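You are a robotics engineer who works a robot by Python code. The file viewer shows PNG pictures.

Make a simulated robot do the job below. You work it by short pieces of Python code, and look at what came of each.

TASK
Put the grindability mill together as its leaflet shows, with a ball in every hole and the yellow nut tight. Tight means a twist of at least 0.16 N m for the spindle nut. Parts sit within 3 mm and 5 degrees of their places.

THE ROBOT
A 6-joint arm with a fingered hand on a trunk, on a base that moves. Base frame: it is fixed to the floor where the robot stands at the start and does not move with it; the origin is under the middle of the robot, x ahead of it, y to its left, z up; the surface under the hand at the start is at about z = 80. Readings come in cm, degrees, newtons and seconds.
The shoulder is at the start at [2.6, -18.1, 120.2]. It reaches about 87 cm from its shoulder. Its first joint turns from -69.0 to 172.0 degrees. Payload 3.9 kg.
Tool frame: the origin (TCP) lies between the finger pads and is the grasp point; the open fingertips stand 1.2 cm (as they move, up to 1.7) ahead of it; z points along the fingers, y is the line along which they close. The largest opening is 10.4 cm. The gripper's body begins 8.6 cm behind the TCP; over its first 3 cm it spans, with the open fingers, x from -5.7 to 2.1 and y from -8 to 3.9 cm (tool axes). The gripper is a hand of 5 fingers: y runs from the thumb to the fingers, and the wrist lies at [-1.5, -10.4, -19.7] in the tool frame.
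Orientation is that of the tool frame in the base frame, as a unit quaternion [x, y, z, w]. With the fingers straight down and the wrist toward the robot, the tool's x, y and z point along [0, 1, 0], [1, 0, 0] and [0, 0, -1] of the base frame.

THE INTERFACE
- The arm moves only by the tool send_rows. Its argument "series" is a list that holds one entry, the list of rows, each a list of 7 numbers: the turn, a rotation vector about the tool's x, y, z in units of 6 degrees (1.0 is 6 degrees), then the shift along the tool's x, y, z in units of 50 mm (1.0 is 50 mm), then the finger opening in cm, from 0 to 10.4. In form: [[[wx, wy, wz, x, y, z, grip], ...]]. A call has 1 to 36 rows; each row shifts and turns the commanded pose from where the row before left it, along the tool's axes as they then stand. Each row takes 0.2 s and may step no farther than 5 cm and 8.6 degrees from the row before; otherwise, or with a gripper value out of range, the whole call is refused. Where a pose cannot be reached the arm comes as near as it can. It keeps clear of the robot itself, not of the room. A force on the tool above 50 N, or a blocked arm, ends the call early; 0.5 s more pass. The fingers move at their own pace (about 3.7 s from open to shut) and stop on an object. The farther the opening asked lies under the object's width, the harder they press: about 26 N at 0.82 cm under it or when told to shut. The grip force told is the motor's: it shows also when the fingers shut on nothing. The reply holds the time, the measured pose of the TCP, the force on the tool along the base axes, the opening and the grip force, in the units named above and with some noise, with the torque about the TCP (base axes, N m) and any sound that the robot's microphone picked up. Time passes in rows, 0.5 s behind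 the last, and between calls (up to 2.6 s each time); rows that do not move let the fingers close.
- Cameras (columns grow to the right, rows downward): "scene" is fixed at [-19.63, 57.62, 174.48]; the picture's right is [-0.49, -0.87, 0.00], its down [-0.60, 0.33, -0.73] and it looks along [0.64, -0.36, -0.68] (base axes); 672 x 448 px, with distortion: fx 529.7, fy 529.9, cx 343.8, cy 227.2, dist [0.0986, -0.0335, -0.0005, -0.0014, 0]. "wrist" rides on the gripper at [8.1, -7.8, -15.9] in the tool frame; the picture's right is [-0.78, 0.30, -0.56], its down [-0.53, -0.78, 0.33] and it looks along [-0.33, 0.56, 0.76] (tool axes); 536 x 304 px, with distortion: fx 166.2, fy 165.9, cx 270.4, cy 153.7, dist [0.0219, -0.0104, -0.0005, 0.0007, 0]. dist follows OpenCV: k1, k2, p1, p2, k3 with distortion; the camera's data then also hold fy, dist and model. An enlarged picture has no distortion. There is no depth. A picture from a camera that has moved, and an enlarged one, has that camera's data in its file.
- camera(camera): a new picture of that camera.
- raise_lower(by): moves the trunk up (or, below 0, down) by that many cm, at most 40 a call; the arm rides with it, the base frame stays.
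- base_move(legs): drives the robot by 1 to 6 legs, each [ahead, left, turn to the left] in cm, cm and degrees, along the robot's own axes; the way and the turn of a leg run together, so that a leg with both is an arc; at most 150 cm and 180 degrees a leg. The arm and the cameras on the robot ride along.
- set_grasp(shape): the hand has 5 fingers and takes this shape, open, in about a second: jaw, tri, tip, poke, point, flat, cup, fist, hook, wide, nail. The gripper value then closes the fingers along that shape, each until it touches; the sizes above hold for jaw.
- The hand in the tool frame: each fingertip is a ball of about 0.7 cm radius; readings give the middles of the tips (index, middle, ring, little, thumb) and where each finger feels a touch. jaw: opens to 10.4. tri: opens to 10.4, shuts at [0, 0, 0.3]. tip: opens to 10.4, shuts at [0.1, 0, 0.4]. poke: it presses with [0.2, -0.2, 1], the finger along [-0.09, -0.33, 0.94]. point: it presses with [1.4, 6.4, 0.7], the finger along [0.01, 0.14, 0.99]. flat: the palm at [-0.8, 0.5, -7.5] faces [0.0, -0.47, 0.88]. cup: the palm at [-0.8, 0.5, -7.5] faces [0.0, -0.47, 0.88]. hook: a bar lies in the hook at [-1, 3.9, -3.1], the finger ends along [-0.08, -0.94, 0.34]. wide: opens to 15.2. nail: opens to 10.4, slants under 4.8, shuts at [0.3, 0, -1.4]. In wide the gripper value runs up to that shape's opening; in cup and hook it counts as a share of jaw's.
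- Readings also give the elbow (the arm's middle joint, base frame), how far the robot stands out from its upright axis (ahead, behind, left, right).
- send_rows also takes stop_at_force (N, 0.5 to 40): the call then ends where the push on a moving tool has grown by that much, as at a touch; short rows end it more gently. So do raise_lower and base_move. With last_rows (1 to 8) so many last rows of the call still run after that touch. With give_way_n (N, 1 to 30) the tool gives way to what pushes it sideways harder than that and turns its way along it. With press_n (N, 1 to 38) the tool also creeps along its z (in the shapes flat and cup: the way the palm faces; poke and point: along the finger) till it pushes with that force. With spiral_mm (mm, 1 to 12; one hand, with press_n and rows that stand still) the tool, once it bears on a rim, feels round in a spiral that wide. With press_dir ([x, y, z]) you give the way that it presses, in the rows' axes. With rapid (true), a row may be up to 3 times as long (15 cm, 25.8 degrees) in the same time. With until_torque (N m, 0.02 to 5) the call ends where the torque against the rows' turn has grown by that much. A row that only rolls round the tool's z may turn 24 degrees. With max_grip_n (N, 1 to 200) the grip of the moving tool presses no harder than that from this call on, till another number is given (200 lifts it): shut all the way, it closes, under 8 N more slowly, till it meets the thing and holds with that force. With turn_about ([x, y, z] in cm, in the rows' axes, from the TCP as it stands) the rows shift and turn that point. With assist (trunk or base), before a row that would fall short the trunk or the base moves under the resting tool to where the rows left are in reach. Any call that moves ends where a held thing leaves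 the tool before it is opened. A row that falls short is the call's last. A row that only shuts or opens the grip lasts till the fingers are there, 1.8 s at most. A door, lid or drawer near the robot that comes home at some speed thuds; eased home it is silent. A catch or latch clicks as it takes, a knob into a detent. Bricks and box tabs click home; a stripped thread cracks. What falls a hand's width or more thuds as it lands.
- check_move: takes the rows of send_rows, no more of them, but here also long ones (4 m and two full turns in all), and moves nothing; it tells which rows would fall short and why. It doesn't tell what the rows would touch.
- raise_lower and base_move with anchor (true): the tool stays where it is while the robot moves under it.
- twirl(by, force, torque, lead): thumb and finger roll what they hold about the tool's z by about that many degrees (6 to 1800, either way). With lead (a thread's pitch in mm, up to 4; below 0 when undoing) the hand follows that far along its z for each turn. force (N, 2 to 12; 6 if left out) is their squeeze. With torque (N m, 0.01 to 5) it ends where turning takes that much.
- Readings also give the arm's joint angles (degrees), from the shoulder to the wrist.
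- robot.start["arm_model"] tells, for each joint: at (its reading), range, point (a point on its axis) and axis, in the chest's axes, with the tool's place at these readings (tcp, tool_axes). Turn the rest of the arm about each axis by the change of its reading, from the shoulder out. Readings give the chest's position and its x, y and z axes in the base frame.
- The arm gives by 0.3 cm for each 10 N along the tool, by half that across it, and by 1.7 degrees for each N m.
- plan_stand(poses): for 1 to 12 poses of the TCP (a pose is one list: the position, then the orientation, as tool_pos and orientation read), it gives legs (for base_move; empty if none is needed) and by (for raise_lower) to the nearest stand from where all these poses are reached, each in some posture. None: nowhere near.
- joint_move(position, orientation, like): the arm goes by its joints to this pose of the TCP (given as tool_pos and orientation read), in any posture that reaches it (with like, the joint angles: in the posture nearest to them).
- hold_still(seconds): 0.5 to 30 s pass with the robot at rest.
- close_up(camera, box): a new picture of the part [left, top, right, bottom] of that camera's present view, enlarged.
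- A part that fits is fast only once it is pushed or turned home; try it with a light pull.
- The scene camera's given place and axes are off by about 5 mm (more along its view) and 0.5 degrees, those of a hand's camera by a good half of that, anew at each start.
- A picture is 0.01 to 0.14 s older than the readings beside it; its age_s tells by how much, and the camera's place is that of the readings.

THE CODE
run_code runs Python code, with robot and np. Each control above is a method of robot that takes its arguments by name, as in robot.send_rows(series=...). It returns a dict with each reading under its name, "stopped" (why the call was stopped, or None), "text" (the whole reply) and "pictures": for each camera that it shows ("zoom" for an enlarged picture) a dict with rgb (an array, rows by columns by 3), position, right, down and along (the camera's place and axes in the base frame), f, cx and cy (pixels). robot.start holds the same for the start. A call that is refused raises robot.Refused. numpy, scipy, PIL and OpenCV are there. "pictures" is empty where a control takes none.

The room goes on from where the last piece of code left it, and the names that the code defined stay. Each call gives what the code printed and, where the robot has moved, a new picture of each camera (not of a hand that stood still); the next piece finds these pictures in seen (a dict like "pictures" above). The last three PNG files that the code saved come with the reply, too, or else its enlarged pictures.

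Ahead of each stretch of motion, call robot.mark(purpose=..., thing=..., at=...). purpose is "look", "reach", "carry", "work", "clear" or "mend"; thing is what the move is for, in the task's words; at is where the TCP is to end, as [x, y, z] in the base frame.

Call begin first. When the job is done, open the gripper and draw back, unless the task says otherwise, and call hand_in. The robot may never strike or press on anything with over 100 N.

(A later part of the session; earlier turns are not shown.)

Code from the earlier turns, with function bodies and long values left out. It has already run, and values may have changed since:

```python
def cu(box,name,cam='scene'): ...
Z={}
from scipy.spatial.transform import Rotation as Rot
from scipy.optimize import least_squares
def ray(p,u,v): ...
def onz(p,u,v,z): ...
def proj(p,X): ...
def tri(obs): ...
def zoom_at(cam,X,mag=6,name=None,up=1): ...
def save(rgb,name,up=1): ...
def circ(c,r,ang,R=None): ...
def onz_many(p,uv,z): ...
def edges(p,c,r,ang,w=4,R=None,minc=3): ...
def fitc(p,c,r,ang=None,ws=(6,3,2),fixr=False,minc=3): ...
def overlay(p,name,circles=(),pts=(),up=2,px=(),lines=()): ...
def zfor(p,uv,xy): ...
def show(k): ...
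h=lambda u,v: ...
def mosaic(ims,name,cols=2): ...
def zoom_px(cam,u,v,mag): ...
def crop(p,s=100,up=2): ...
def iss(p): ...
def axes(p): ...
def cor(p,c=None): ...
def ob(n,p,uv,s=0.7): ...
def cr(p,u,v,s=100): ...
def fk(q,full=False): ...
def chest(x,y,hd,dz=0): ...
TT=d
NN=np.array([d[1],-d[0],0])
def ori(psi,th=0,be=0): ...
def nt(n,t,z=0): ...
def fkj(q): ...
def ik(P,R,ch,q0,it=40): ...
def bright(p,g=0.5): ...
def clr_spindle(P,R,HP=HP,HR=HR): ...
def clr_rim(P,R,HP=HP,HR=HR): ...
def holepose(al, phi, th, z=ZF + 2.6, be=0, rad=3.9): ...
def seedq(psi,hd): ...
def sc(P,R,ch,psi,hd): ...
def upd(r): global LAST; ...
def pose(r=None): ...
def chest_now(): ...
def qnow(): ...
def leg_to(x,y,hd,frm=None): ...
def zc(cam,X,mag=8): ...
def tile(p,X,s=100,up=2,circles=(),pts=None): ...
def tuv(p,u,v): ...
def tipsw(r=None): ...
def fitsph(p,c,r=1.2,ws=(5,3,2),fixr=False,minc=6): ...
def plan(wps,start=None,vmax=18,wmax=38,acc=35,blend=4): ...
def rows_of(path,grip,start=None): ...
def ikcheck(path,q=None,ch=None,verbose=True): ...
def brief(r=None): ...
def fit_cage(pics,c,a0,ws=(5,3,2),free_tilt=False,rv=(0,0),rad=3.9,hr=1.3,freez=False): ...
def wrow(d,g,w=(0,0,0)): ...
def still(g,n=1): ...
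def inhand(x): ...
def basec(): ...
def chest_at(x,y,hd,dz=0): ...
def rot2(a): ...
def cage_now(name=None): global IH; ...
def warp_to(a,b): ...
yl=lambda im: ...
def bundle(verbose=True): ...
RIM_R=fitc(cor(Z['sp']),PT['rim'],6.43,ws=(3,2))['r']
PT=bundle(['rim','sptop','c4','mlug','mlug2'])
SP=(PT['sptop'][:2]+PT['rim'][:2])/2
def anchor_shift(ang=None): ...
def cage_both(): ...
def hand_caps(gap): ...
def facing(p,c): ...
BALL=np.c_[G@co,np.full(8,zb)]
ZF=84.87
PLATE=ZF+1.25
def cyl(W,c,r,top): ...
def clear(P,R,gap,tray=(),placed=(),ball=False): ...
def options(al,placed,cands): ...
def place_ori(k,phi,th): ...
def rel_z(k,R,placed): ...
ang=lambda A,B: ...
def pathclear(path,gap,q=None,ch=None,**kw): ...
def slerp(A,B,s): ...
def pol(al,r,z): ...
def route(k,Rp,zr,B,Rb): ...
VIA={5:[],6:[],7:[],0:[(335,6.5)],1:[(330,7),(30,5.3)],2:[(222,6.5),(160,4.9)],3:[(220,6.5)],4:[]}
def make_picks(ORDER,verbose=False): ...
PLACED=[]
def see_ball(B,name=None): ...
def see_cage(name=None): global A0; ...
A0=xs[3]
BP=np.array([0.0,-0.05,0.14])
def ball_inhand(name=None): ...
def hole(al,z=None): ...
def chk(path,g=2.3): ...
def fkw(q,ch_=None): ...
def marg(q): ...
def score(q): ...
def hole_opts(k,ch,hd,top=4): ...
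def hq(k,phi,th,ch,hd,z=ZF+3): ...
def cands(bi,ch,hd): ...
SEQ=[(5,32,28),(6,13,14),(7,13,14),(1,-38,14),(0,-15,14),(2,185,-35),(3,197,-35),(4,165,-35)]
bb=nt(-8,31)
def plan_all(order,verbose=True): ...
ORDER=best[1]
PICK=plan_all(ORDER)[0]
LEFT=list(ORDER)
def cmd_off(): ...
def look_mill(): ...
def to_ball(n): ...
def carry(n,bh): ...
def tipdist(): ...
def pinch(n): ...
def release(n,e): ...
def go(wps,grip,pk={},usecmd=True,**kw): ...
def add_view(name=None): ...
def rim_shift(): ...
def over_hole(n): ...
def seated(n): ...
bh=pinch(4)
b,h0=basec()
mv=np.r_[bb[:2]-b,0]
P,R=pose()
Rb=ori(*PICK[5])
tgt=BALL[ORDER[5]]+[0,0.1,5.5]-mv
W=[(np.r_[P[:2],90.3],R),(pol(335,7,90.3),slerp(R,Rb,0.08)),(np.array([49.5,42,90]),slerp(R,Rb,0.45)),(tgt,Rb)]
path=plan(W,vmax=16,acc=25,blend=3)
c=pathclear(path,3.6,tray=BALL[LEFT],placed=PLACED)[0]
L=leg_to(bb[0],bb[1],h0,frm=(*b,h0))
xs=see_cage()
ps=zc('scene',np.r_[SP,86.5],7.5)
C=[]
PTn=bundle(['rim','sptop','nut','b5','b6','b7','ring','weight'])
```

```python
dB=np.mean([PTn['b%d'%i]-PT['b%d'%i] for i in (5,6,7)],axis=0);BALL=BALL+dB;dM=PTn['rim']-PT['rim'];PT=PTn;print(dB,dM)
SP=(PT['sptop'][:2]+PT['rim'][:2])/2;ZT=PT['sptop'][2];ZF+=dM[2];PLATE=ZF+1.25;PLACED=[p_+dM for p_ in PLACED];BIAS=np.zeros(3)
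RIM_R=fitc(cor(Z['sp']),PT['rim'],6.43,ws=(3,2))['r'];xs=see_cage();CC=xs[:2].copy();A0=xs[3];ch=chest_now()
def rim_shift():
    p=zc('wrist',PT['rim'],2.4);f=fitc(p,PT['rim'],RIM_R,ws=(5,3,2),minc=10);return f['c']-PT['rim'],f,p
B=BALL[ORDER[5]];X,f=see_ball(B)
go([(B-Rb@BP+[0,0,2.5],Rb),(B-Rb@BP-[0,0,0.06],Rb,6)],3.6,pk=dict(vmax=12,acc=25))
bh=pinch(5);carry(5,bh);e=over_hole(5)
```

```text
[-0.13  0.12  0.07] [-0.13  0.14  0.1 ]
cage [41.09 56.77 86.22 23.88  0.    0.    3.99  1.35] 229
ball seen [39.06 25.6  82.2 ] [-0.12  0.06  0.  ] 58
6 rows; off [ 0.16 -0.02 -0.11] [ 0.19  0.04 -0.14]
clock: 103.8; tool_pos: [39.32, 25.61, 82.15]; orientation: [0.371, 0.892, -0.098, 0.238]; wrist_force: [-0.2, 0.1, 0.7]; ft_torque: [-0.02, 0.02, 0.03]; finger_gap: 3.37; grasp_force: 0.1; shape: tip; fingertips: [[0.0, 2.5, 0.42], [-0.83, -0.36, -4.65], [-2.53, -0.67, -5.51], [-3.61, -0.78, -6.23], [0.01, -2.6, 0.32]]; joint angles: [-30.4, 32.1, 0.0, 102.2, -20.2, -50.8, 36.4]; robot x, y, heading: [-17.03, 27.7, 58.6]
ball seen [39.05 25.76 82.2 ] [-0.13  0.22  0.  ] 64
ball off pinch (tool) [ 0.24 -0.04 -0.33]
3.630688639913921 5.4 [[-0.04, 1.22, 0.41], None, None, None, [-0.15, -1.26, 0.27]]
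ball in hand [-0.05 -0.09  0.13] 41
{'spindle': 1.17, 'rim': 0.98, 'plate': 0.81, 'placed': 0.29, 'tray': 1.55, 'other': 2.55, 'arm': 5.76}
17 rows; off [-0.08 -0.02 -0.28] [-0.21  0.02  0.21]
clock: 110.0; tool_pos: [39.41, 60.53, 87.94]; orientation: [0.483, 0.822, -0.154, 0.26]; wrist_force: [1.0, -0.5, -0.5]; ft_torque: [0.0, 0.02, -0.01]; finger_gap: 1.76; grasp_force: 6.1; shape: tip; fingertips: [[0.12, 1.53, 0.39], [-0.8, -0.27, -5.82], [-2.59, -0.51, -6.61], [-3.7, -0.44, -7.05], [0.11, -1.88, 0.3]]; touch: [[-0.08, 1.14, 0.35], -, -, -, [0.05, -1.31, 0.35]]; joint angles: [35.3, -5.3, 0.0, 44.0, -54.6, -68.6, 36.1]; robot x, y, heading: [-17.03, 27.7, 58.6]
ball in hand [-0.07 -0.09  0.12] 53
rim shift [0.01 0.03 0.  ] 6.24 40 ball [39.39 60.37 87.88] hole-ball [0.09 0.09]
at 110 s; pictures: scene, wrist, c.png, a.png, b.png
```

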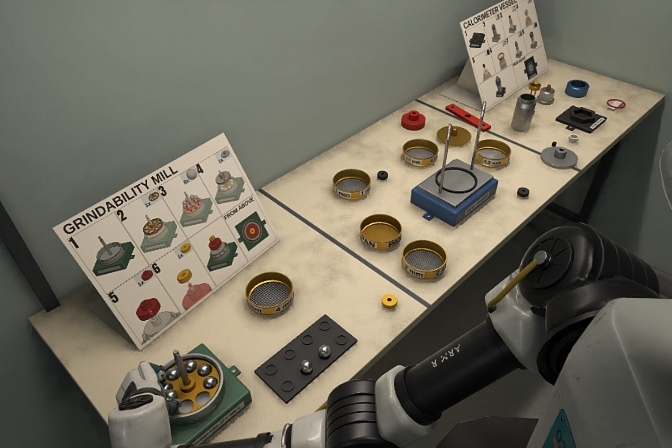

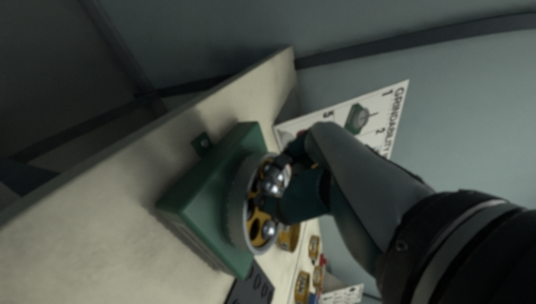

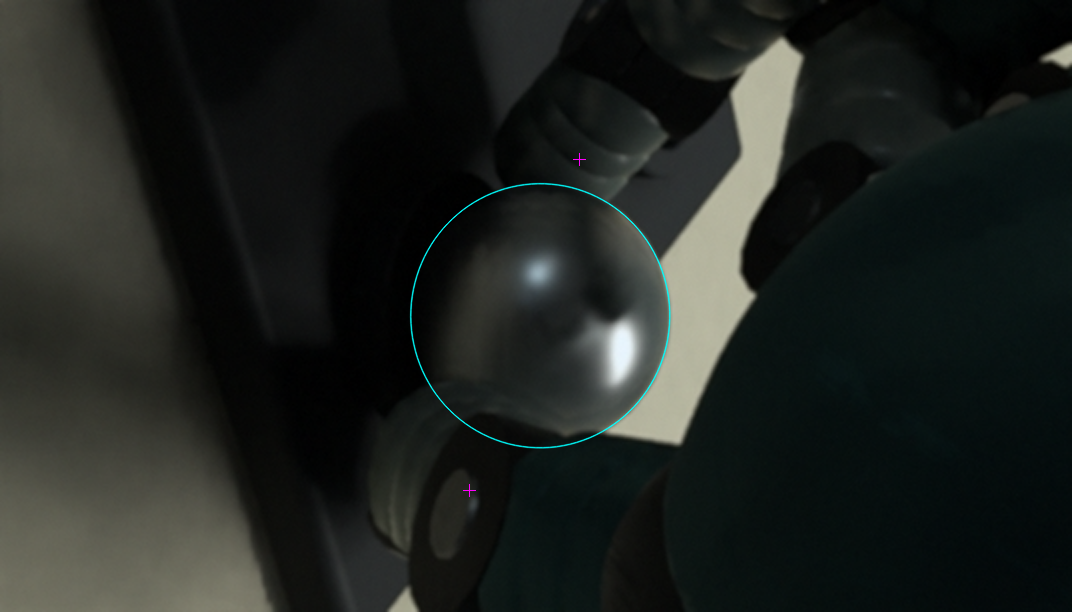

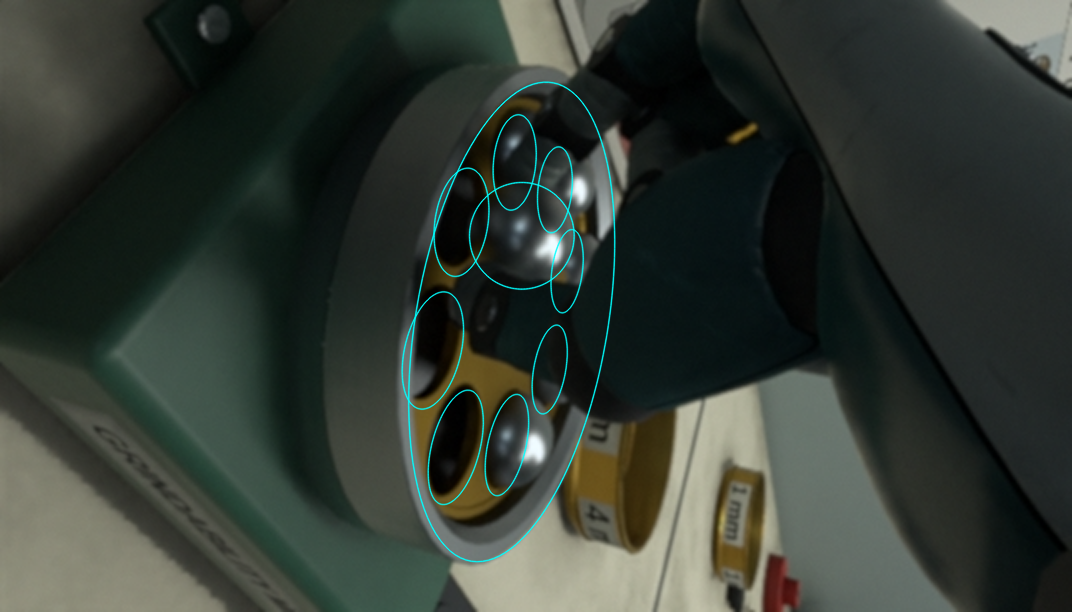

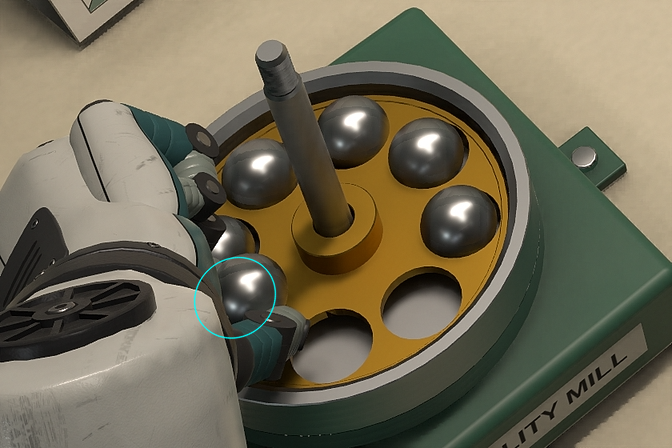

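```python
def anchor3(p,d0=(0,0,0)):
    d=np.array(d0,float)
    for w in (6,4,2,2):
        E=[(edges(p,PT['rim']+d,r_,np.arange(0,360,3.),w,minc=8),r_) for r_ in (RIM_R,)]
        E=[(np.array([ray(p,*uv)[1] for uv in e]),e,r_) for e,r_ in E]
        def f(x):
            o=[]
            for D,e,r_ in E:
                c=PT['rim']+x;U=proj(p,circ(c,r_,np.arange(0,360.1,0.5)));j=np.linalg.norm(e[:,None]-U[None,:-1],axis=2).argmin(1);t=U[j+1]-U[j];t/=np.linalg.norm(t,axis=1)[:,None];v=e-U[j];o.append(v[:,0]*t[:,1]-v[:,1]*t[:,0])
            return np.r_[np.concatenate(o),x/0.5]
        d=least_squares(f,d,loss='cauchy',f_scale=0.7,diff_step=None).x
    return d,(np.abs(f(d))<1).sum()
def over_hole2(n,guess=None):
    k=SEQ[n][0];bh,fb,pb=ball_inhand();P,R=pose();Bw=P+R@bh
    pw=zc('wrist',PT['rim'],2.4);d,m=anchor3(pw,guess if guess is not None else (0,0,0));print('anchor',d,m)
    ps=zc('scene',Bw,10);fs=fitsph(ps,Bw-d,1.25,ws=(14,8,4,2),fixr=True)
    q=dict(pb);q['position']=pb['position']-d;X,res=tri([(q,*fb['uv']),(ps,*fs['uv'])]);e=(hole(A0+45*k)-X)[:2]
    print('ball',X,res,fs['n'],'hole-ball',e,'by hand alone',(hole(A0+45*k)+d-Bw)[:2])
    overlay(pw,'a.png',[(PT['rim']+d,RIM_R),(fb['c'],1.25,fb['R'])]);Ht=hole(A0+45*k,X[2]);overlay(ps,'b.png',[(fs['c'],1.25,fs['R'])],[Ht,fs['c']],up=1)
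    return (e,)
e=over_hole2(5,(0,0.25,-0.15))
```

```text
ball in hand [-0.07 -0.09  0.12] 51
anchor [ 0.01  0.28 -0.01] 70
ball [39.46 60.03 87.84] [0.01 0.01] 51 hole-ball [0.01 0.4 ] by hand alone [0.09 0.34]
at 110 s; pictures: a.png, b.png
```

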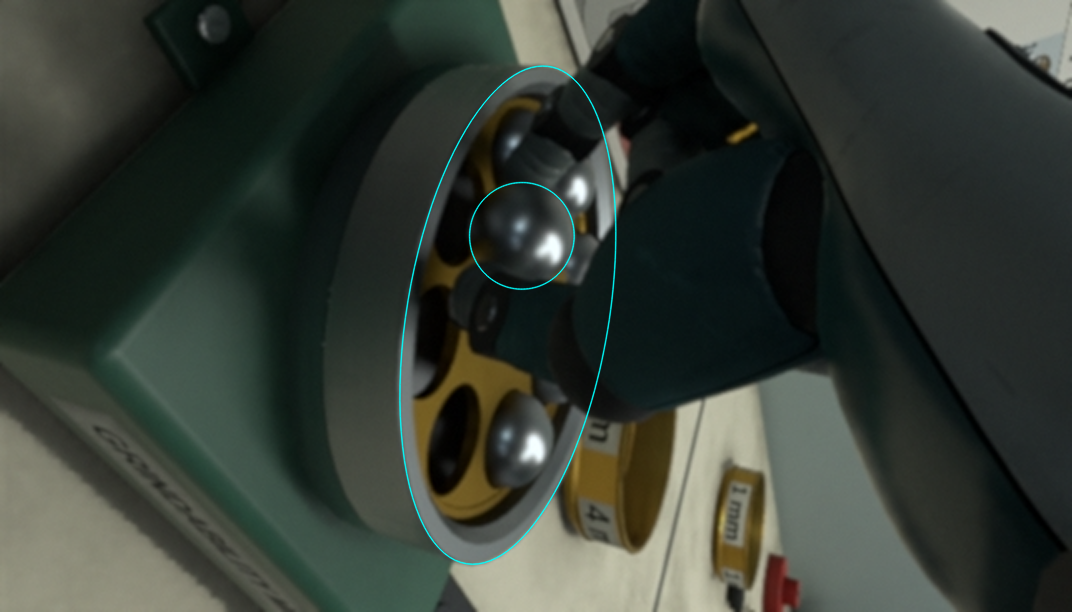

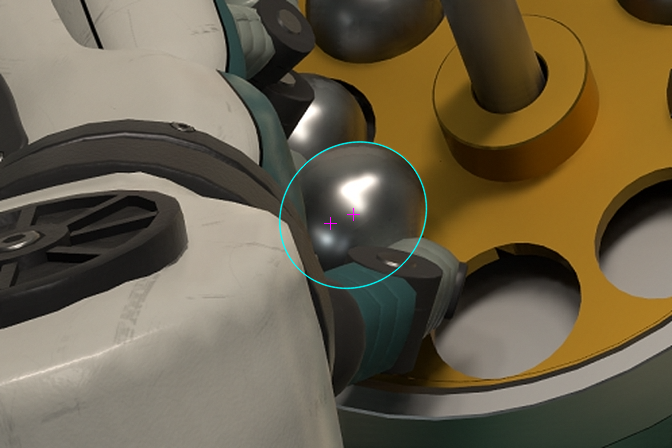

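```python
def release(n,e,g=3.1):
    k=SEQ[n][0];m=np.linalg.norm(e[0]);assert m<0.7
    d=np.r_[e[0]*(1-0.06/m),0]
    rows=[wrow(d/2,0)]*2+still(0,1) if m>0.22 else []
    r=upd(robot.send_rows(series=[rows+still(g,1)]));print('released',r['finger_gap'],r.get('touch'),r.get('sound'),r['wrist_force'])
    PLACED.append(hole(A0+45*k));LEFT.remove(ORDER[n]);return r
def seatedS(n):
    Hk=hole(A0+45*SEQ[n][0]);p=zc('scene',Hk,10);f=fitsph(p,Hk,1.25,ws=(8,4,2),fixr=True);m=np.linalg.norm(f['c']-Hk);print('seat off %.2f'%m,f['n']);overlay(p,'b.png',[(Hk,1.25,facing(p,Hk))],up=1);return m<0.3 and f['n']>15
release(5,e);assert seatedS(5)
VIA[2]=[(222,6.8),(160,5.6)];BIAS=np.array([-0.08,0.1,0])
to_ball(6);xs=see_cage('d.png');CC=xs[:2].copy();A0=xs[3];bh=pinch(6);BIAS=np.array([0,0.22,0.1]);carry(6,bh);e=over_hole2(6,(0,0.15,0))
```

```text
released 2.94 None None [-0.5, -0.6, -0.5]
seat off 0.06 51
{'spindle': 1.44, 'rim': 0.82, 'plate': 1.09, 'placed': 0.53, 'tray': 0.45, 'other': 3.0, 'arm': 5.48}
17 rows; off [-0.1  -0.04 -0.02] [-0.24 -0.15 -0.01]
clock: 116.5; tool_pos: [37.57, 30.48, 82.27]; orientation: [0.33, 0.907, -0.09, 0.245]; wrist_force: [0.3, -0.4, 0.3]; ft_torque: [0.0, 0.02, 0.0]; finger_gap: 3.28; grasp_force: 0.0; shape: tip; fingertips: [[0.0, 2.5, 0.39], [-0.91, -0.38, -4.7], [-2.53, -0.73, -5.45], [-3.7, -0.79, -6.19], [-0.01, -2.65, 0.26]]; joint angles: [-24.4, 23.8, 0.0, 102.8, -21.3, -51.4, 23.6]; robot x, y, heading: [-17.03, 27.7, 58.6]
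cage [41.09 56.76 86.22 23.81  0.    0.    4.    1.34] 236
ball seen [37.71 30.44 82.2 ] [0.03 0.   0.  ] 60
ball off pinch (tool) [-0.08  0.11 -0.01]
3.4750827328280973 6.2 [[0.0, 1.36, 0.33], None, None, None, [-0.07, -1.23, 0.39]]
ball in hand [-0.12 -0.05  0.08] 37
{'spindle': 1.9, 'rim': 0.24, 'plate': 0.27, 'placed': 0.31, 'tray': 1.24, 'other': 2.01, 'arm': 5.88}
15 rows; off [-0.01  0.01 -0.15] [-0.06  0.2  -0.16]
clock: 122.3; tool_pos: [37.24, 58.49, 87.52]; orientation: [0.036, 0.954, -0.012, 0.299]; wrist_force: [-0.4, 0.1, -0.8]; ft_torque: [0.05, -0.01, 0.04]; finger_gap: 1.66; grasp_force: 5.6; shape: tip; fingertips: [[0.11, 1.66, 0.49], [-0.89, -0.27, -5.77], [-2.53, -0.42, -6.59], [-3.71, -0.59, -7.1], [0.03, -1.81, 0.32]]; touch: [[0.05, 1.3, 0.41], -, -, -, [-0.06, -1.2, 0.3]]; joint angles: [10.5, 2.1, 0.0, 87.8, -7.9, -50.0, -36.1]; robot x, y, heading: [-17.03, 27.7, 58.6]
ball in hand [-0.05 -0.01  0.09] 53
anchor [-0.1   0.06 -0.1 ] 68
ball [37.47 58.41 87.57] [0.02 0.02] 18 hole-ball [-0.11 -0.21] by hand alone [-0.07 -0.21]
at 122 s; pictures: scene, wrist, c.png, a.png, b.png
```

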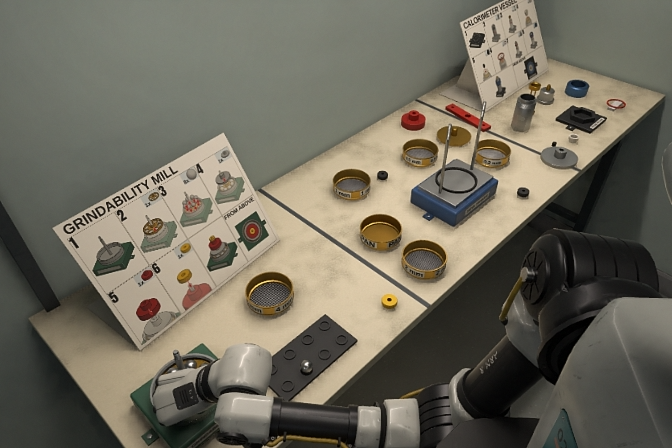

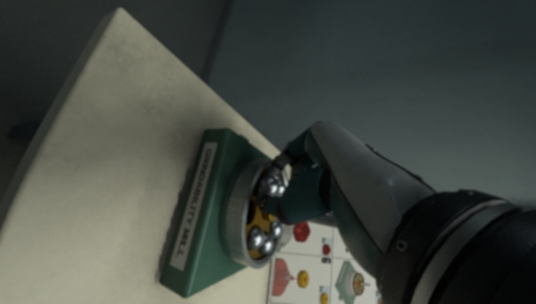

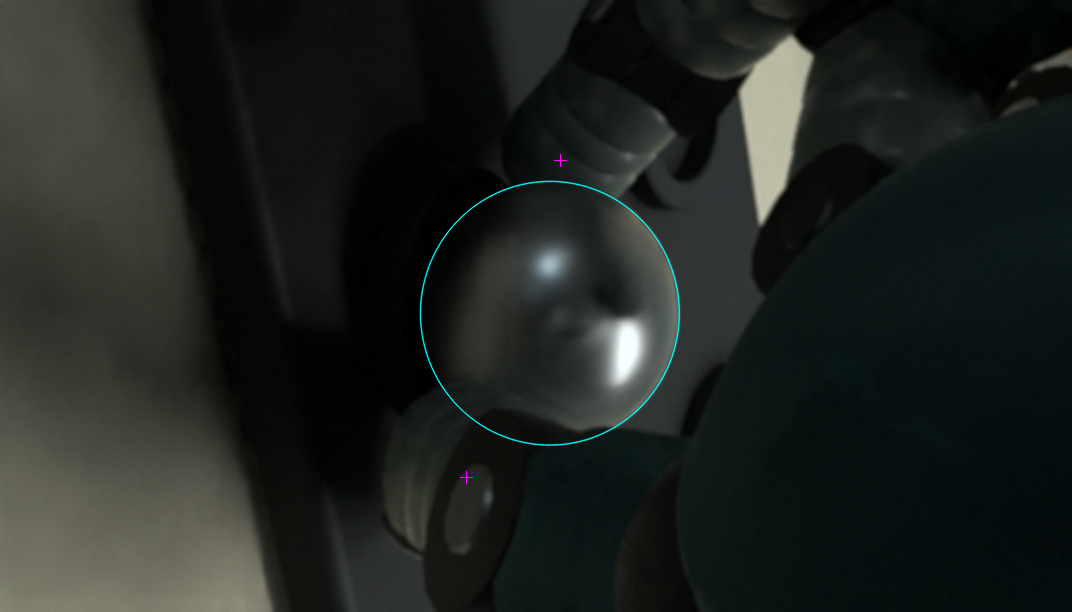

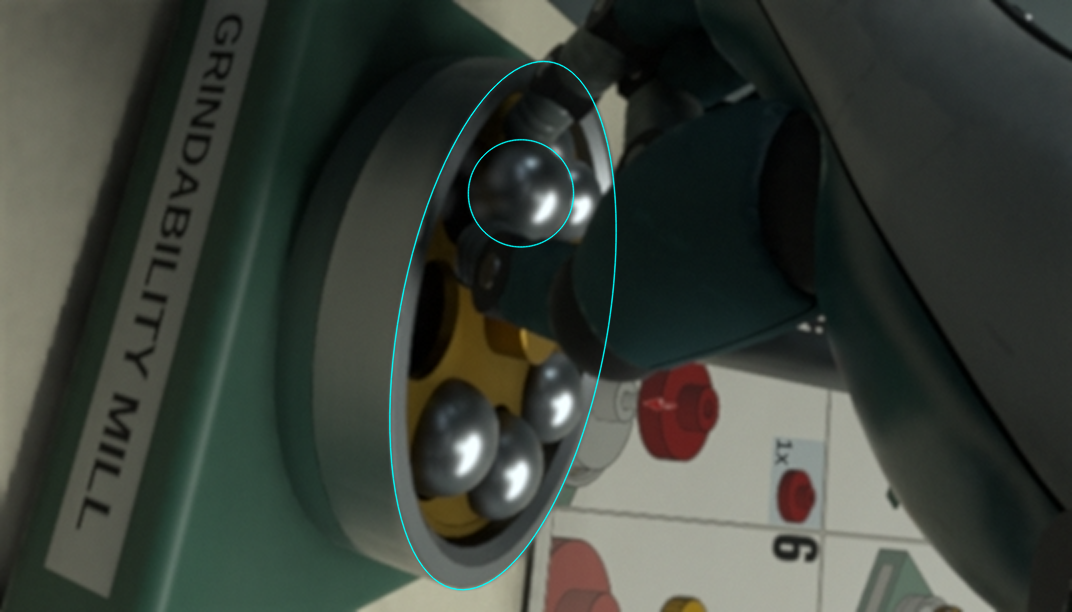

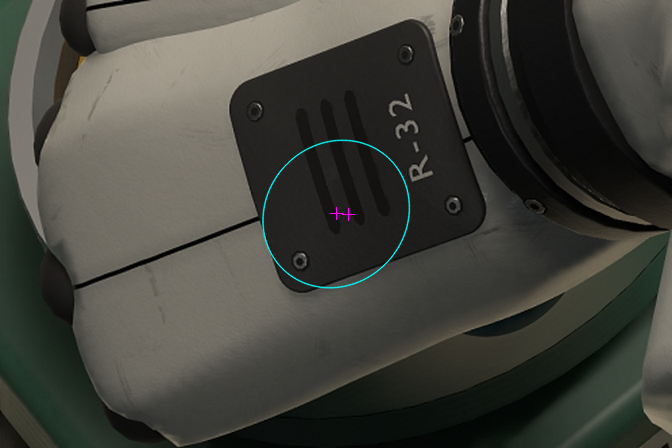

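```python
release(6,(np.array([-0.05,-0.19]),))
Hk=PLACED[-1]+[-0.1,0.06,-0.1];p=zc('wrist',Hk,4);overlay(p,'e.png',[(Hk,1.25,facing(p,Hk))],up=1)
BIAS=np.array([-0.03,0.08,0])
to_ball(7);xs=see_cage('d.png');CC=xs[:2].copy();A0=xs[3];assert seatedS(6)
bh=pinch(7);BIAS=np.array([-0.08,0.05,0.15]);carry(7,bh);e=over_hole2(7,(-0.05,0.05,-0.05))
```

```text
released 3.24 None None [-1.1, -0.5, 0.0]
{'spindle': 1.9, 'rim': 0.3, 'plate': 0.65, 'placed': 0.54, 'tray': 0.4, 'other': 2.57, 'arm': 7.49}
14 rows; off [ 0.12 -0.12 -0.14] [0.2  0.19 0.31]
clock: 127.5; tool_pos: [36.38, 35.15, 82.15]; orientation: [0.04, 0.966, -0.009, 0.257]; wrist_force: [-0.7, 0.3, -0.3]; ft_torque: [0.03, -0.01, 0.02]; finger_gap: 3.26; grasp_force: 0.1; shape: tip; fingertips: [[-0.02, 2.5, 0.39], [-0.79, -0.37, -4.77], [-2.49, -0.71, -5.52], [-3.55, -0.86, -6.22], [0.03, -2.59, 0.28]]; joint angles: [-27.3, 31.1, 0.0, 106.0, 7.7, -33.1, -15.6]; robot x, y, heading: [-17.03, 27.7, 58.6]
cage [41.09 56.76 86.22 23.77  0.    0.    4.    1.34] 236
seat off 0.12 78
ball seen [36.28 35.07 82.2 ] [-0.05 -0.14  0.  ] 56
ball off pinch (tool) [ 0.06 -0.03 -0.23]
3.4741617694056792 5.7 [[0.0, 1.15, 0.39], None, None, None, [-0.04, -1.39, 0.33]]
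ball in hand [-0.05  0.03  0.08] 44
{'spindle': 1.75, 'rim': 1.07, 'plate': 1.24, 'placed': 0.46, 'tray': 9.0, 'other': 2.98, 'arm': 7.82}
12 rows; off [ 0.12  0.   -0.23] [ 0.03 -0.38  0.01]
clock: 132.4; tool_pos: [37.39, 55.2, 88.41]; orientation: [-0.073, 0.95, 0.023, 0.303]; wrist_force: [1.1, -0.1, -1.4]; ft_torque: [0.01, -0.02, -0.01]; finger_gap: 1.73; grasp_force: 5.6; shape: tip; fingertips: [[-0.04, 1.57, 0.46], [-0.8, -0.33, -5.89], [-2.53, -0.47, -6.59], [-3.62, -0.53, -7.01], [-0.04, -1.9, 0.29]]; touch: [[0.01, 1.03, 0.39], -, -, -, [0.03, -1.35, 0.28]]; joint angles: [4.4, 11.0, 0.0, 98.1, 12.0, -53.1, -50.7]; robot x, y, heading: [-17.03, 27.7, 58.6]
ball in hand [-0.08  0.1   0.03] 39
anchor [-0.17 -0.03 -0.07] 51
ball [37.81 55.44 88.4 ] [0.02 0.02] 22 hole-ball [-0.38 -0.29] by hand alone [-0.2  -0.18]
at 132 s; pictures: scene, wrist, c.png, a.png, b.png
```

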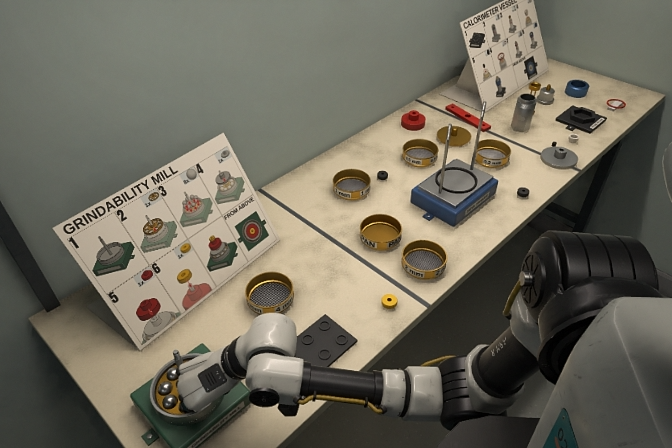

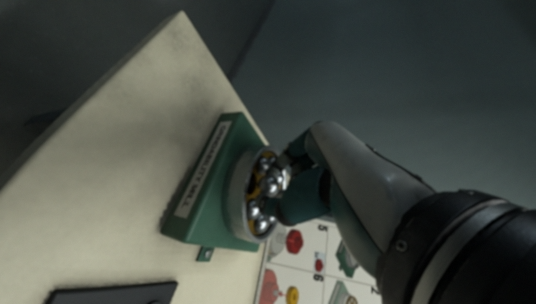

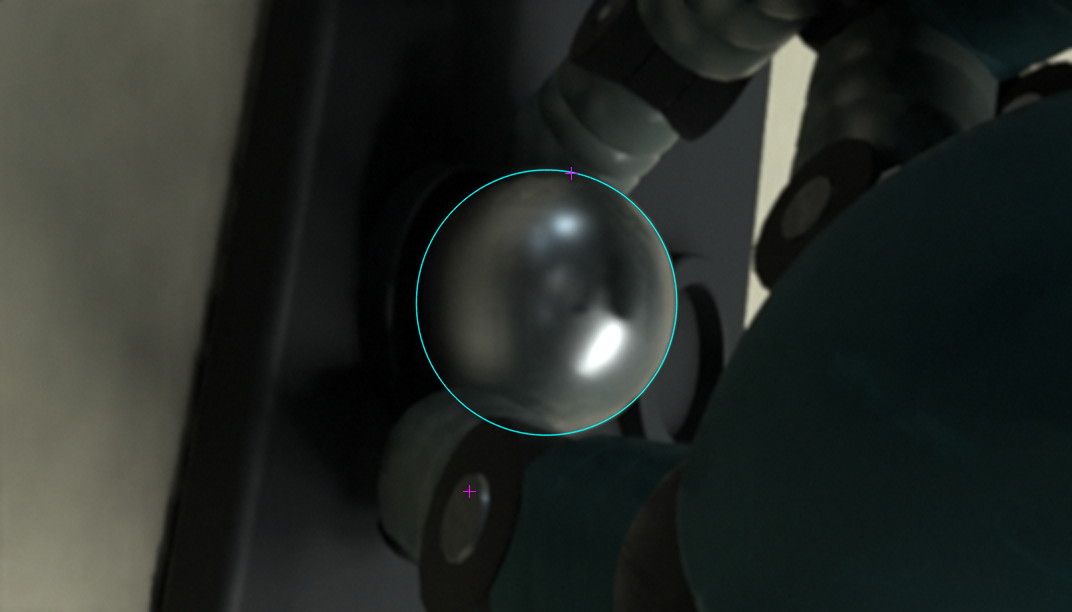

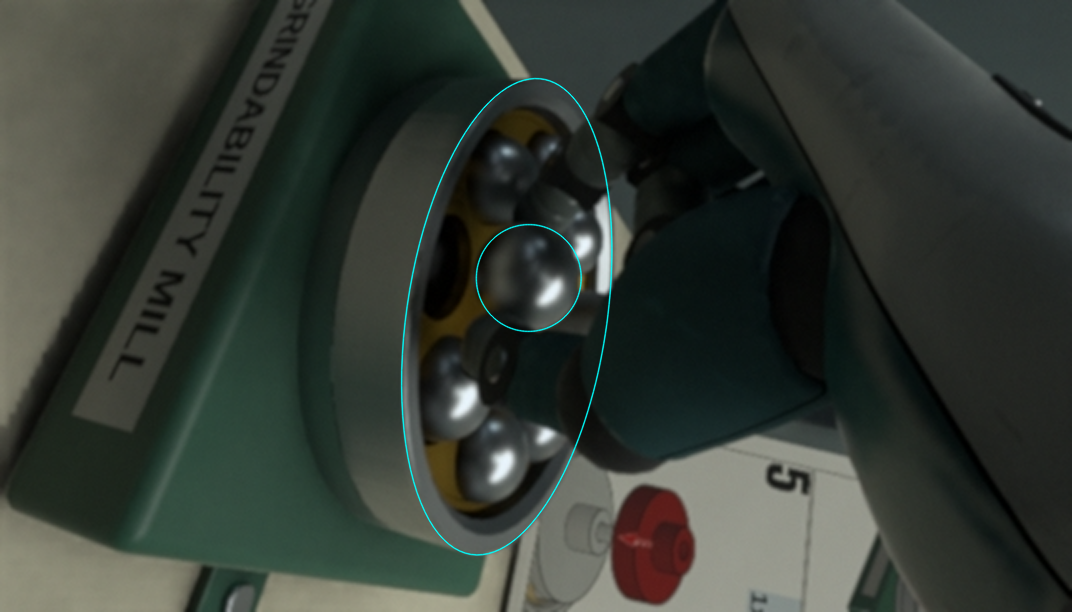

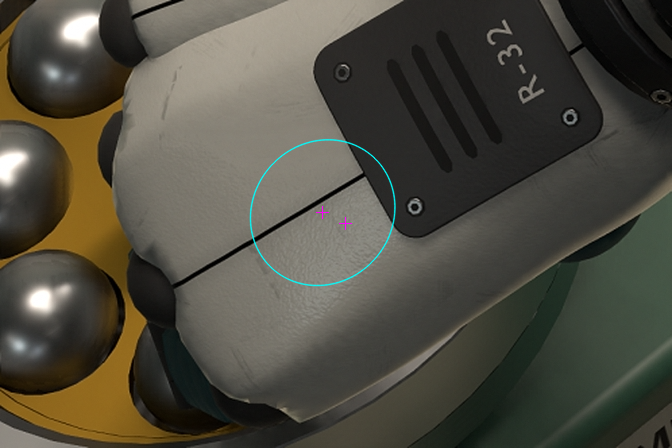

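```python
release(7,(np.array([-0.2,-0.17]),))
Hk=PLACED[-1]+[-0.15,0,-0.07];p=zc('wrist',Hk,4);overlay(p,'a.png',[(Hk,1.25,facing(p,Hk))],up=1)
p=cor(robot.close_up(camera='scene',box=[440,110,672,300])['pictures']['zoom']);Z['legs']=p;overlay(bright(p,0.45),'b.png',lines=[[nt(37.5,0,0),nt(37.5,-140,0)],[nt(37.5,-60,0),nt(37.5,-60,80)],[nt(37.5,-120,0),nt(37.5,-120,80)]])
p=cor(robot.close_up(camera='scene',box=[390,80,600,220])['pictures']['zoom']);Z['far']=p;save(p['rgb'],'c.png',2)
```

```text
released 3.01 None None [0.0, 0.4, 0.1]
at 134 s; pictures: scene, wrist, a.png, b.png, c.png
```

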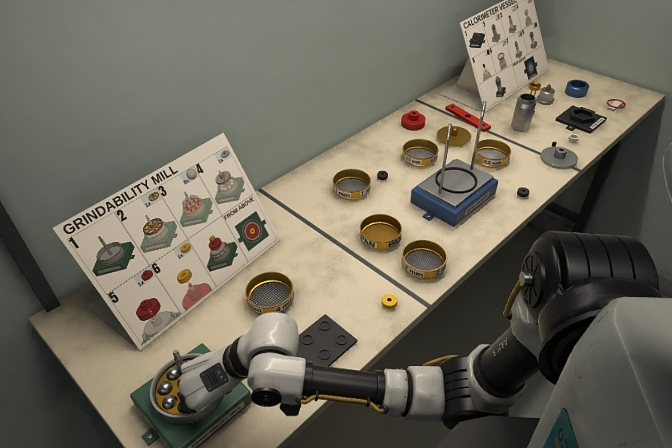

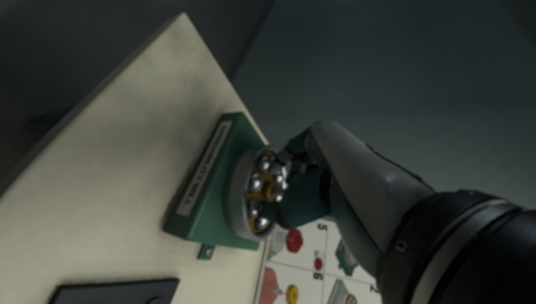

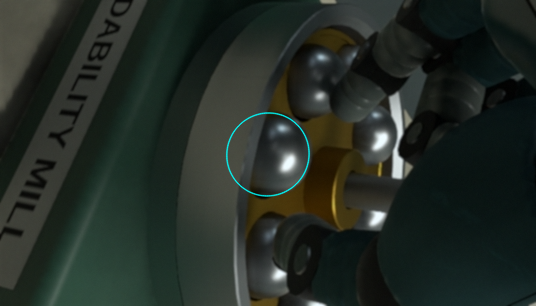

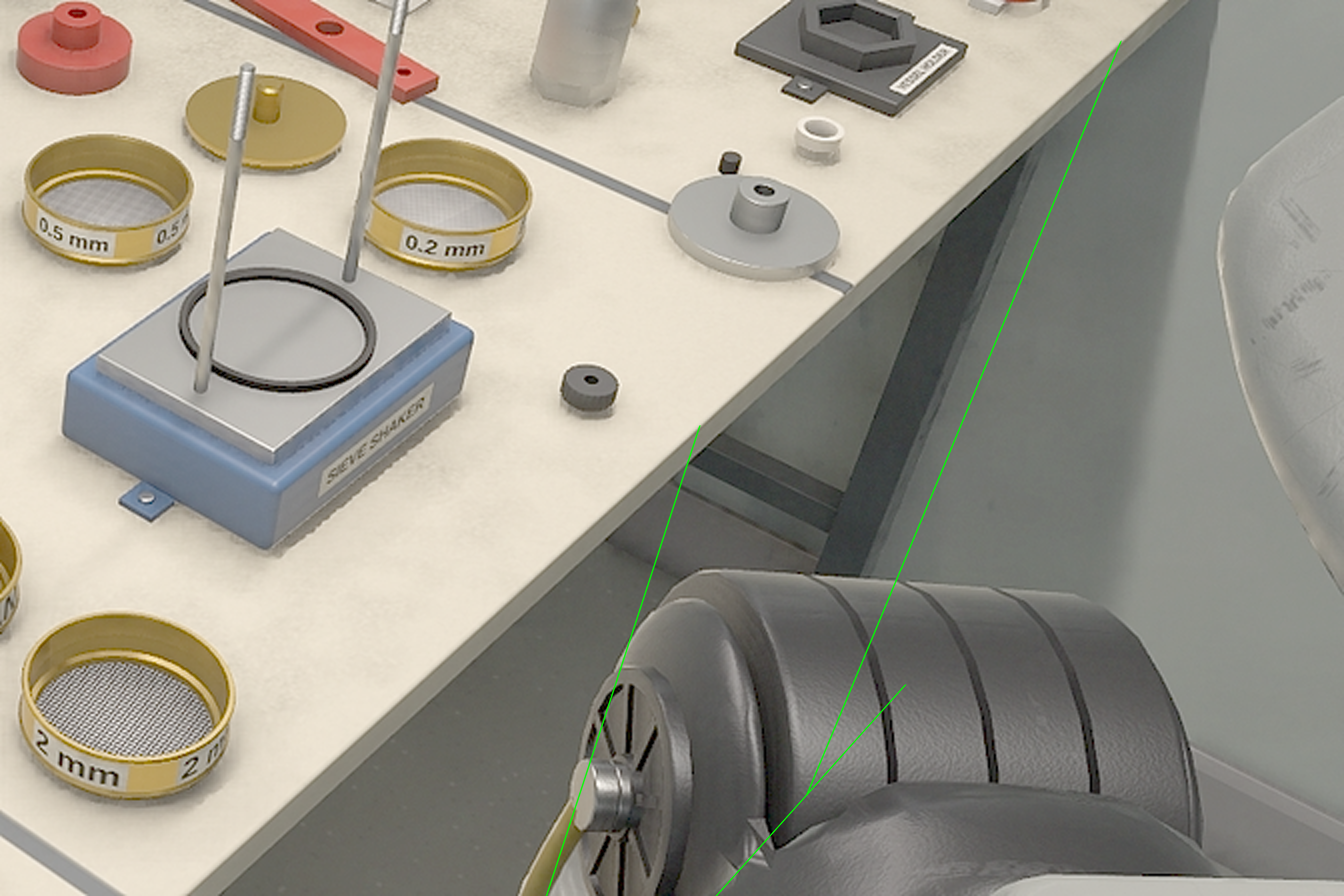

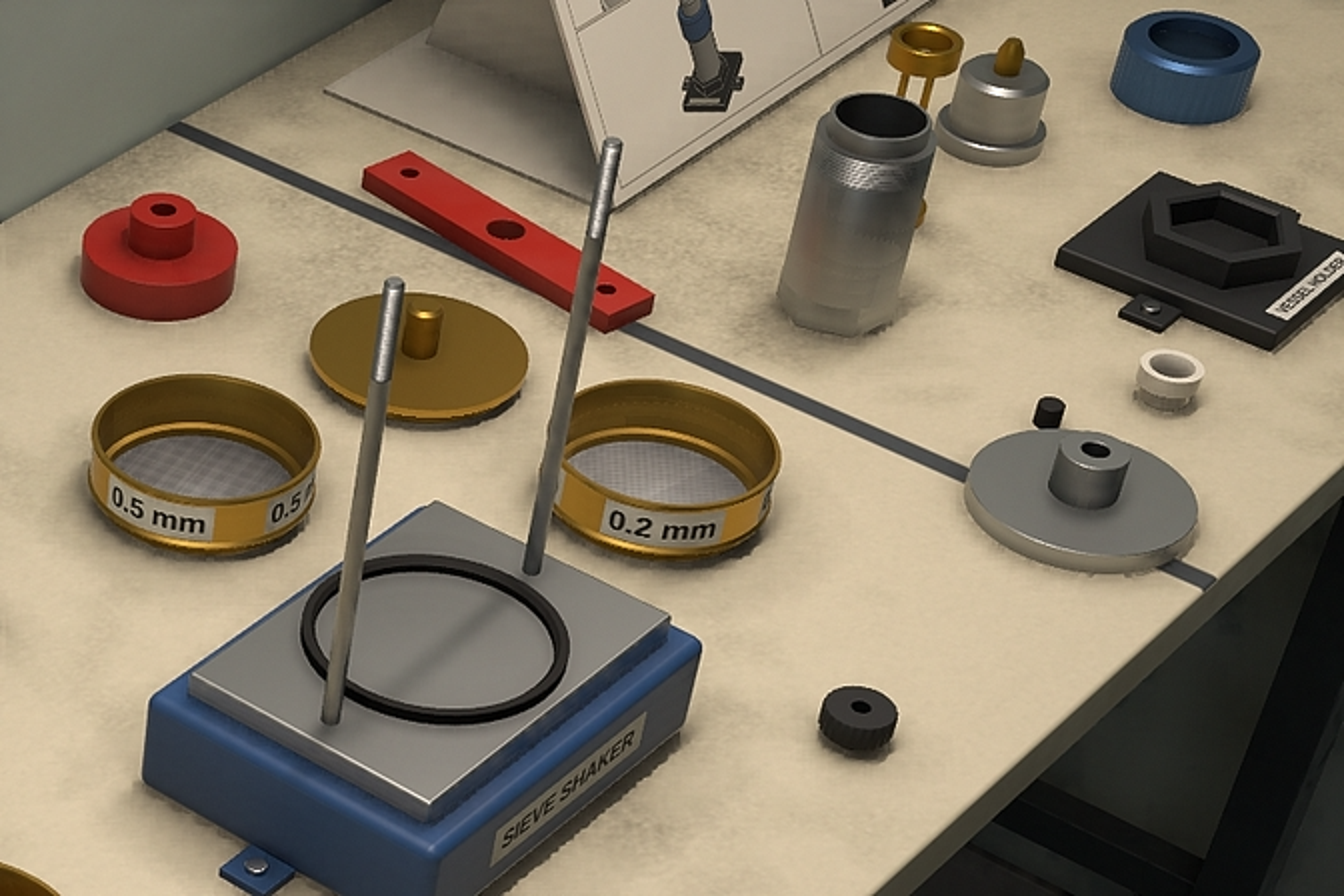

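```python
p=Z['far'];ntc=lambda X:np.round([X@NN,X@TT,X[2]],1)
ROD1=PT['rod'];ROD2=onz(p,*h(612,144),107);BOT=onz(p,*h(838,305),80);print(ntc(ROD1),ntc(ROD2),ntc(BOT),zfor(p,h(880,115),BOT[:2]),'cap',ntc(onz(p,*h(1047,420),80)),'leaflet2',ntc(onz(p,*h(615,207),80)),ntc(onz(p,*h(325,93),80)),'ring',ntc(PT['ring']),'weight',ntc(PT['weight']),'lid',ntc(onz(p,*h(420,355),80.6)))
TALL=[(ROD1,0.5,107.1),(ROD2,0.5,107.1),(BOT,3.2,92),(np.r_[SP,0],0.6,ZT),(np.r_[SP,0],6.5,91)]
HPo,HRo=hand_caps(10.4)
def body_pts(P,R,q,ch,held=None):
    pts=ch[0]+fkj(q)[3]@ch[1].T;ax=ch[1]@fkj(q)[2][3:,3]/20;end=pts[3]+ax*((pts[4]-pts[3])@ax)
    A=[pts[1]+s*(pts[2]-pts[1]) for s in np.linspace(0,1,5)]+[pts[2]+s*(end-pts[2]) for s in np.linspace(0,1,8)]+[pts[4]]
    W=np.r_[P+HPo@R.T,A];Rr=np.r_[HRo,np.full(len(A),6.5)]
    if held: W=np.r_[W,circ(P-[0,0,held[1]],held[0],np.arange(0,360,20.))];Rr=np.r_[Rr,np.full(18,0.2)]
    return W,Rr
def tall_clear(W,Rr): 
    n_,t_=W@NN,W@TT;lf=np.where((t_>-3)&(t_<50)&(W[:,2]<116),73+0.35*(W[:,2]-80)-n_-Rr,99)
    return np.round([(cyl(W,c,r_,z)-Rr).min() for c,r_,z in TALL]+[lf.min()],1)
def sim_drive(stands,W,Rr):
    """stands: [(x,y,heading)...] ; arcs between them"""
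    s0=stands[0];loc=(W[:,:2]-s0[:2])@rot2(s0[2]);m=[];legs=[];ns=[]
    for a,b_ in zip(stands[:-1],stands[1:]):
        L=leg_to(*b_,frm=a);legs.append(L)
        for s in np.linspace(0.02,1,30):
            w=np.radians(L[2])*s;V=np.eye(2)*s if abs(w)<1e-6 else np.array([[np.sin(w),-(1-np.cos(w))],[1-np.cos(w),np.sin(w)]])/np.radians(L[2])
            c=np.array(a[:2])+rot2(a[2])@V@L[:2];m.append(tall_clear(np.c_[c+loc@rot2(a[2]+L[2]*s).T,W[:,2]],Rr));ns.append(c@NN[:2])
    print('legs',np.round(legs,1).tolist(),'clear',np.min(m,0),'base n %.1f..%.1f'%(min(ns),max(ns)));return legs
def st(n,t,hd): return np.r_[nt(n,t)[:2],hd]
def carry_pose(P,R,a,b_):
    d=b_[2]-a[2];return np.r_[b_[:2]+rot2(d)@(P[:2]-a[:2]),P[2]],Rot.from_euler('z',d,degrees=True).as_matrix()@R
b,h0=basec();S_now=np.r_[b,h0];S_ring=st(5,-38,-8);S_mill=st(4.5,17,65)
RG_=PT['ring'].copy();Rr_=ori(-18,8)
for S_,X,R_ in [(S_ring,RG_,Rr_),(S_mill,np.r_[SP,90],ori(55,8))]:
    for z in (X[2]-1,102): print(np.round(sc(np.r_[X[:2],z],R_,chest_at(*S_),S_[2],S_[2])[1]))
Ptr,Rtr=carry_pose(np.r_[RG_[:2],93],Rr_,S_ring,S_now);print('travel pose now',Ptr,ntc(Ptr))
q=sc(Ptr,Rtr,chest_now(),50,59)[1];W,Rr=body_pts(Ptr,Rtr,q,chest_now())
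for mid in ([],[st(-2,12,10)],[st(-1,8,-2)]): sim_drive([S_now]+mid+[S_ring],W,Rr)
P,R=pose();Wout=[(P+[-0.3,-0.3,2],R),(np.array([35.5,47,92]),slerp(R,Rtr,0.2)),(Ptr,Rtr)];path=plan(Wout,blend=3);print(pathclear(path,3.1,placed=PLACED)[0]);ikcheck(path);print(chk(path))
```

```text
[ 56.5 -35.4 107.1] [ 56.4 -49.8 107. ] [ 62.4 -87.9  80. ] (np.float64(90.79842254922129), np.float64(0.27891810435885717)) cap [ 49.5 -85.8  80. ] leaflet2 [ 76.2 -88.3  80. ] [ 94.8 -87.5  80. ] ring [ 44.7 -79.6  83.5] weight [ 89.2 -65.5  84.1] lid [ 74.6 -68.3  80.6]
[ 14.  -0.  80.  -0. -56.  13.]
[ 23.  -1. 105.  -0. -91.  13.]
[ 14.  -1.  92.  -1. -68.  13.]
[ 22.  -1. 106.  -1. -91.  12.]
travel pose now [29.68 61.91 93.  ] [46. 51. 93.]
legs [[2.2, -74.2, -66.7]] clear [-4.1 -1.7  9.7 -0.8  1.   6.7] base n -6.9..9.9
legs [[-0.2, -20.4, -48.7], [20.1, -46.5, -18.0]] clear [ 0.3  0.5  9.8 -0.7  1.  16.3] base n -7.7..5.0
legs [[2.2, -25.0, -60.7], [22.4, -40.6, -6.0]] clear [ 6.8  5.9  9.8 -0.5  1.  15.4] base n -7.6..5.0
{'spindle': 1.88, 'rim': 1.43, 'plate': 1.97, 'placed': 1.06, 'tray': 9.0, 'other': 3.89, 'arm': 11.45}
12 rows; ik err 0.01 margins [ 60.   9.  30. 149.  40. 122.] max step [5. 4. 6. 3. 4. 8.] end [ 16.  -1.  97.  -0. -75.  13.] low link 102
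every row is in reach
at 134 s; pictures: scene, wrist
```

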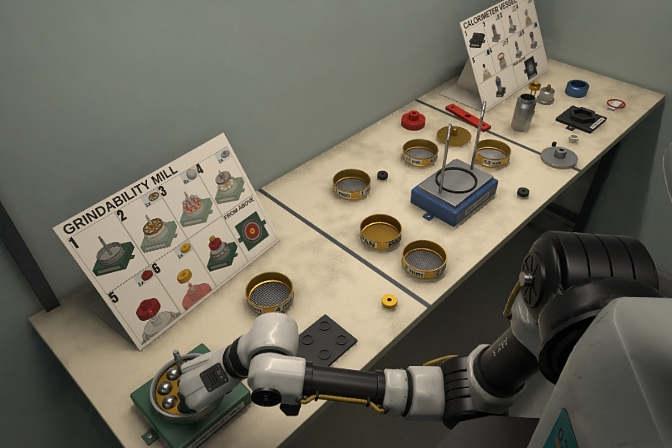

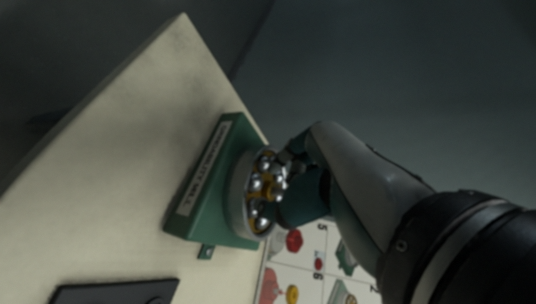

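```python
S_ring=st(5,-39,9);S_mill=st(4.5,19,77);Rr_=ori(-10,8)
for S_,X,R_ in [(S_ring,RG_,Rr_),(S_mill,np.r_[SP,90],ori(58,8))]:
    for z in (X[2]-1,102): print(np.round(sc(np.r_[X[:2],z],R_,chest_at(*S_),S_[2],S_[2])[1]))
Ptr,Rtr=carry_pose(np.r_[RG_[:2],92],Rr_,S_ring,S_now);print('travel pose now',Ptr,ntc(Ptr))
q=sc(Ptr,Rtr,chest_now(),50,59)[1];W,Rr=body_pts(Ptr,Rtr,q,chest_now())
for mid in ([],[st(-2,12,20)],[st(-1,8,15)],[st(-2,5,15)]): sim_drive([S_now]+mid+[S_ring],W,Rr)
P,R=pose();Wout=[(P+[-0.3,-0.3,2],R),(np.array([36.3,50,91.5]),slerp(R,Rtr,0.15)),(Ptr,Rtr)];path=plan(Wout,blend=3);print(pathclear(path,3.1,placed=PLACED)[0],clear(Ptr,Rtr,10.4));ikcheck(path);print(chk(path))
```

```text
[ -2.  20.  94.  13. -54.  25.]
[  2.  37. 122.  25. -83.  39.]
[  0.  19. 104.  11. -67.  27.]
[  7.  27. 120.  18. -88.  33.]
travel pose now [36.85 47.34 92.  ] [48.7 35.  92. ]
legs [[-8.9, -72.8, -49.7]] clear [-1.8 -1.6  9.7  6.4  0.7 12. ] base n -7.1..7.6
legs [[-1.9, -20.1, -38.7], [8.7, -50.8, -11.0]] clear [ 3.8  3.4  9.7  5.4  0.  18.8] base n -7.7..5.0
legs [[-1.5, -24.5, -43.7], [9.6, -46.4, -6.0]] clear [ 6.4  5.6  9.7  5.5  0.1 18.2] base n -7.6..5.0
legs [[-3.5, -27.0, -43.7], [10.4, -43.3, -6.0]] clear [ 7.6  6.3  9.7  5.6  0.1 18.3] base n -7.6..5.0
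{'spindle': 1.88, 'rim': 1.45, 'plate': 1.99, 'placed': 1.08, 'tray': 9.0, 'other': 3.91, 'arm': 11.6} {'spindle': np.float64(4.280369799194791), 'rim': np.float64(4.079875452746051), 'plate': np.float64(4.771604402597432), 'placed': 9, 'tray': 9, 'other': np.float64(6.689878234425534)}
12 rows; ik err 0.01 margins [ 63.  12.  34. 147.  46. 122.] max step [ 4.  3.  4.  1.  3. 10.] end [ -2.  27. 110.  17. -69.  31.] low link 102
every row is in reach
at 134 s; pictures: scene, wrist
```

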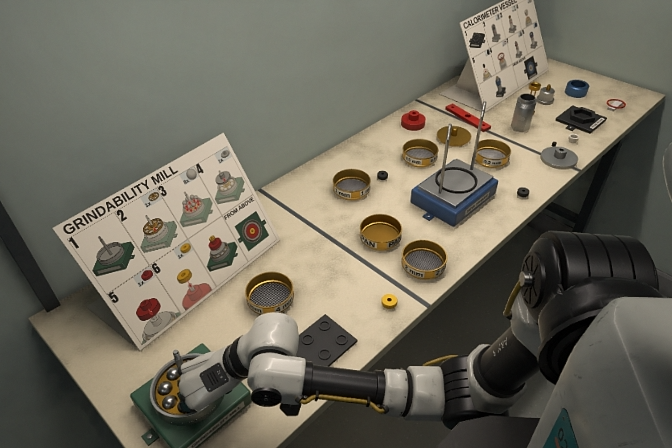

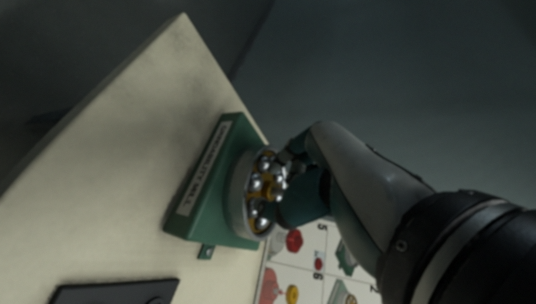

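```python
Ptr2=Ptr+[0.5,-2,1];Wout[-1]=(Ptr2,Rtr)
robot.mark(purpose='clear',thing='ball',at=Ptr2.tolist())
go(Wout,3.1,pk=dict(blend=3))
xs=see_cage();ps=zc('scene',np.r_[SP,87.5],6.5)
for k in range(8):
    b_=hole(A0+45*k);f=fitsph(ps,b_,1.25,ws=(8,4,2),fixr=True);print(k,onz(ps,*f['uv'],ZF+1.25)-b_,f['n'])
save(ps['rgb'],'a.png',1.5);add_view('b.png')
```

```text
12 rows; off [-0.1  -0.1   0.08] [-0.07 -0.24 -0.17]
clock: 137.3; tool_pos: [37.25, 45.24, 93.08]; orientation: [0.425, 0.903, 0.03, -0.061]; wrist_force: [0.0, -0.3, -0.3]; ft_torque: [-0.01, -0.01, 0.01]; finger_gap: 3.01; grasp_force: 0.1; shape: tip; fingertips: [[-0.01, 2.3, 0.48], [-0.93, -0.43, -4.73], [-2.5, -0.74, -5.59], [-3.72, -0.81, -6.13], [0.08, -2.41, 0.29]]; joint angles: [-6.3, 33.2, 0.0, 113.7, 19.6, -68.5, 35.9]; robot x, y, heading: [-17.03, 27.7, 58.6]
cage [41.14 56.81 86.22 23.26  0.    0.    4.    1.34] 221
0 [0.16 0.08 0.  ] 49
1 [0.24 0.07 0.  ] 59
2 [ 0.03  0.13 -0.  ] 64
3 [0.14 0.19 0.  ] 75
4 [-0.02  0.09  0.  ] 63
5 [0.03 0.08 0.  ] 51
6 [0.09 0.15 0.  ] 72
7 [ 0.21 -0.04  0.  ] 44
view True [0.02 0.16 0.  ] 6.45 80 True [0.01 0.13 0.  ] 0.394 84
at 137 s; pictures: scene, wrist, a.png, b.png
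```

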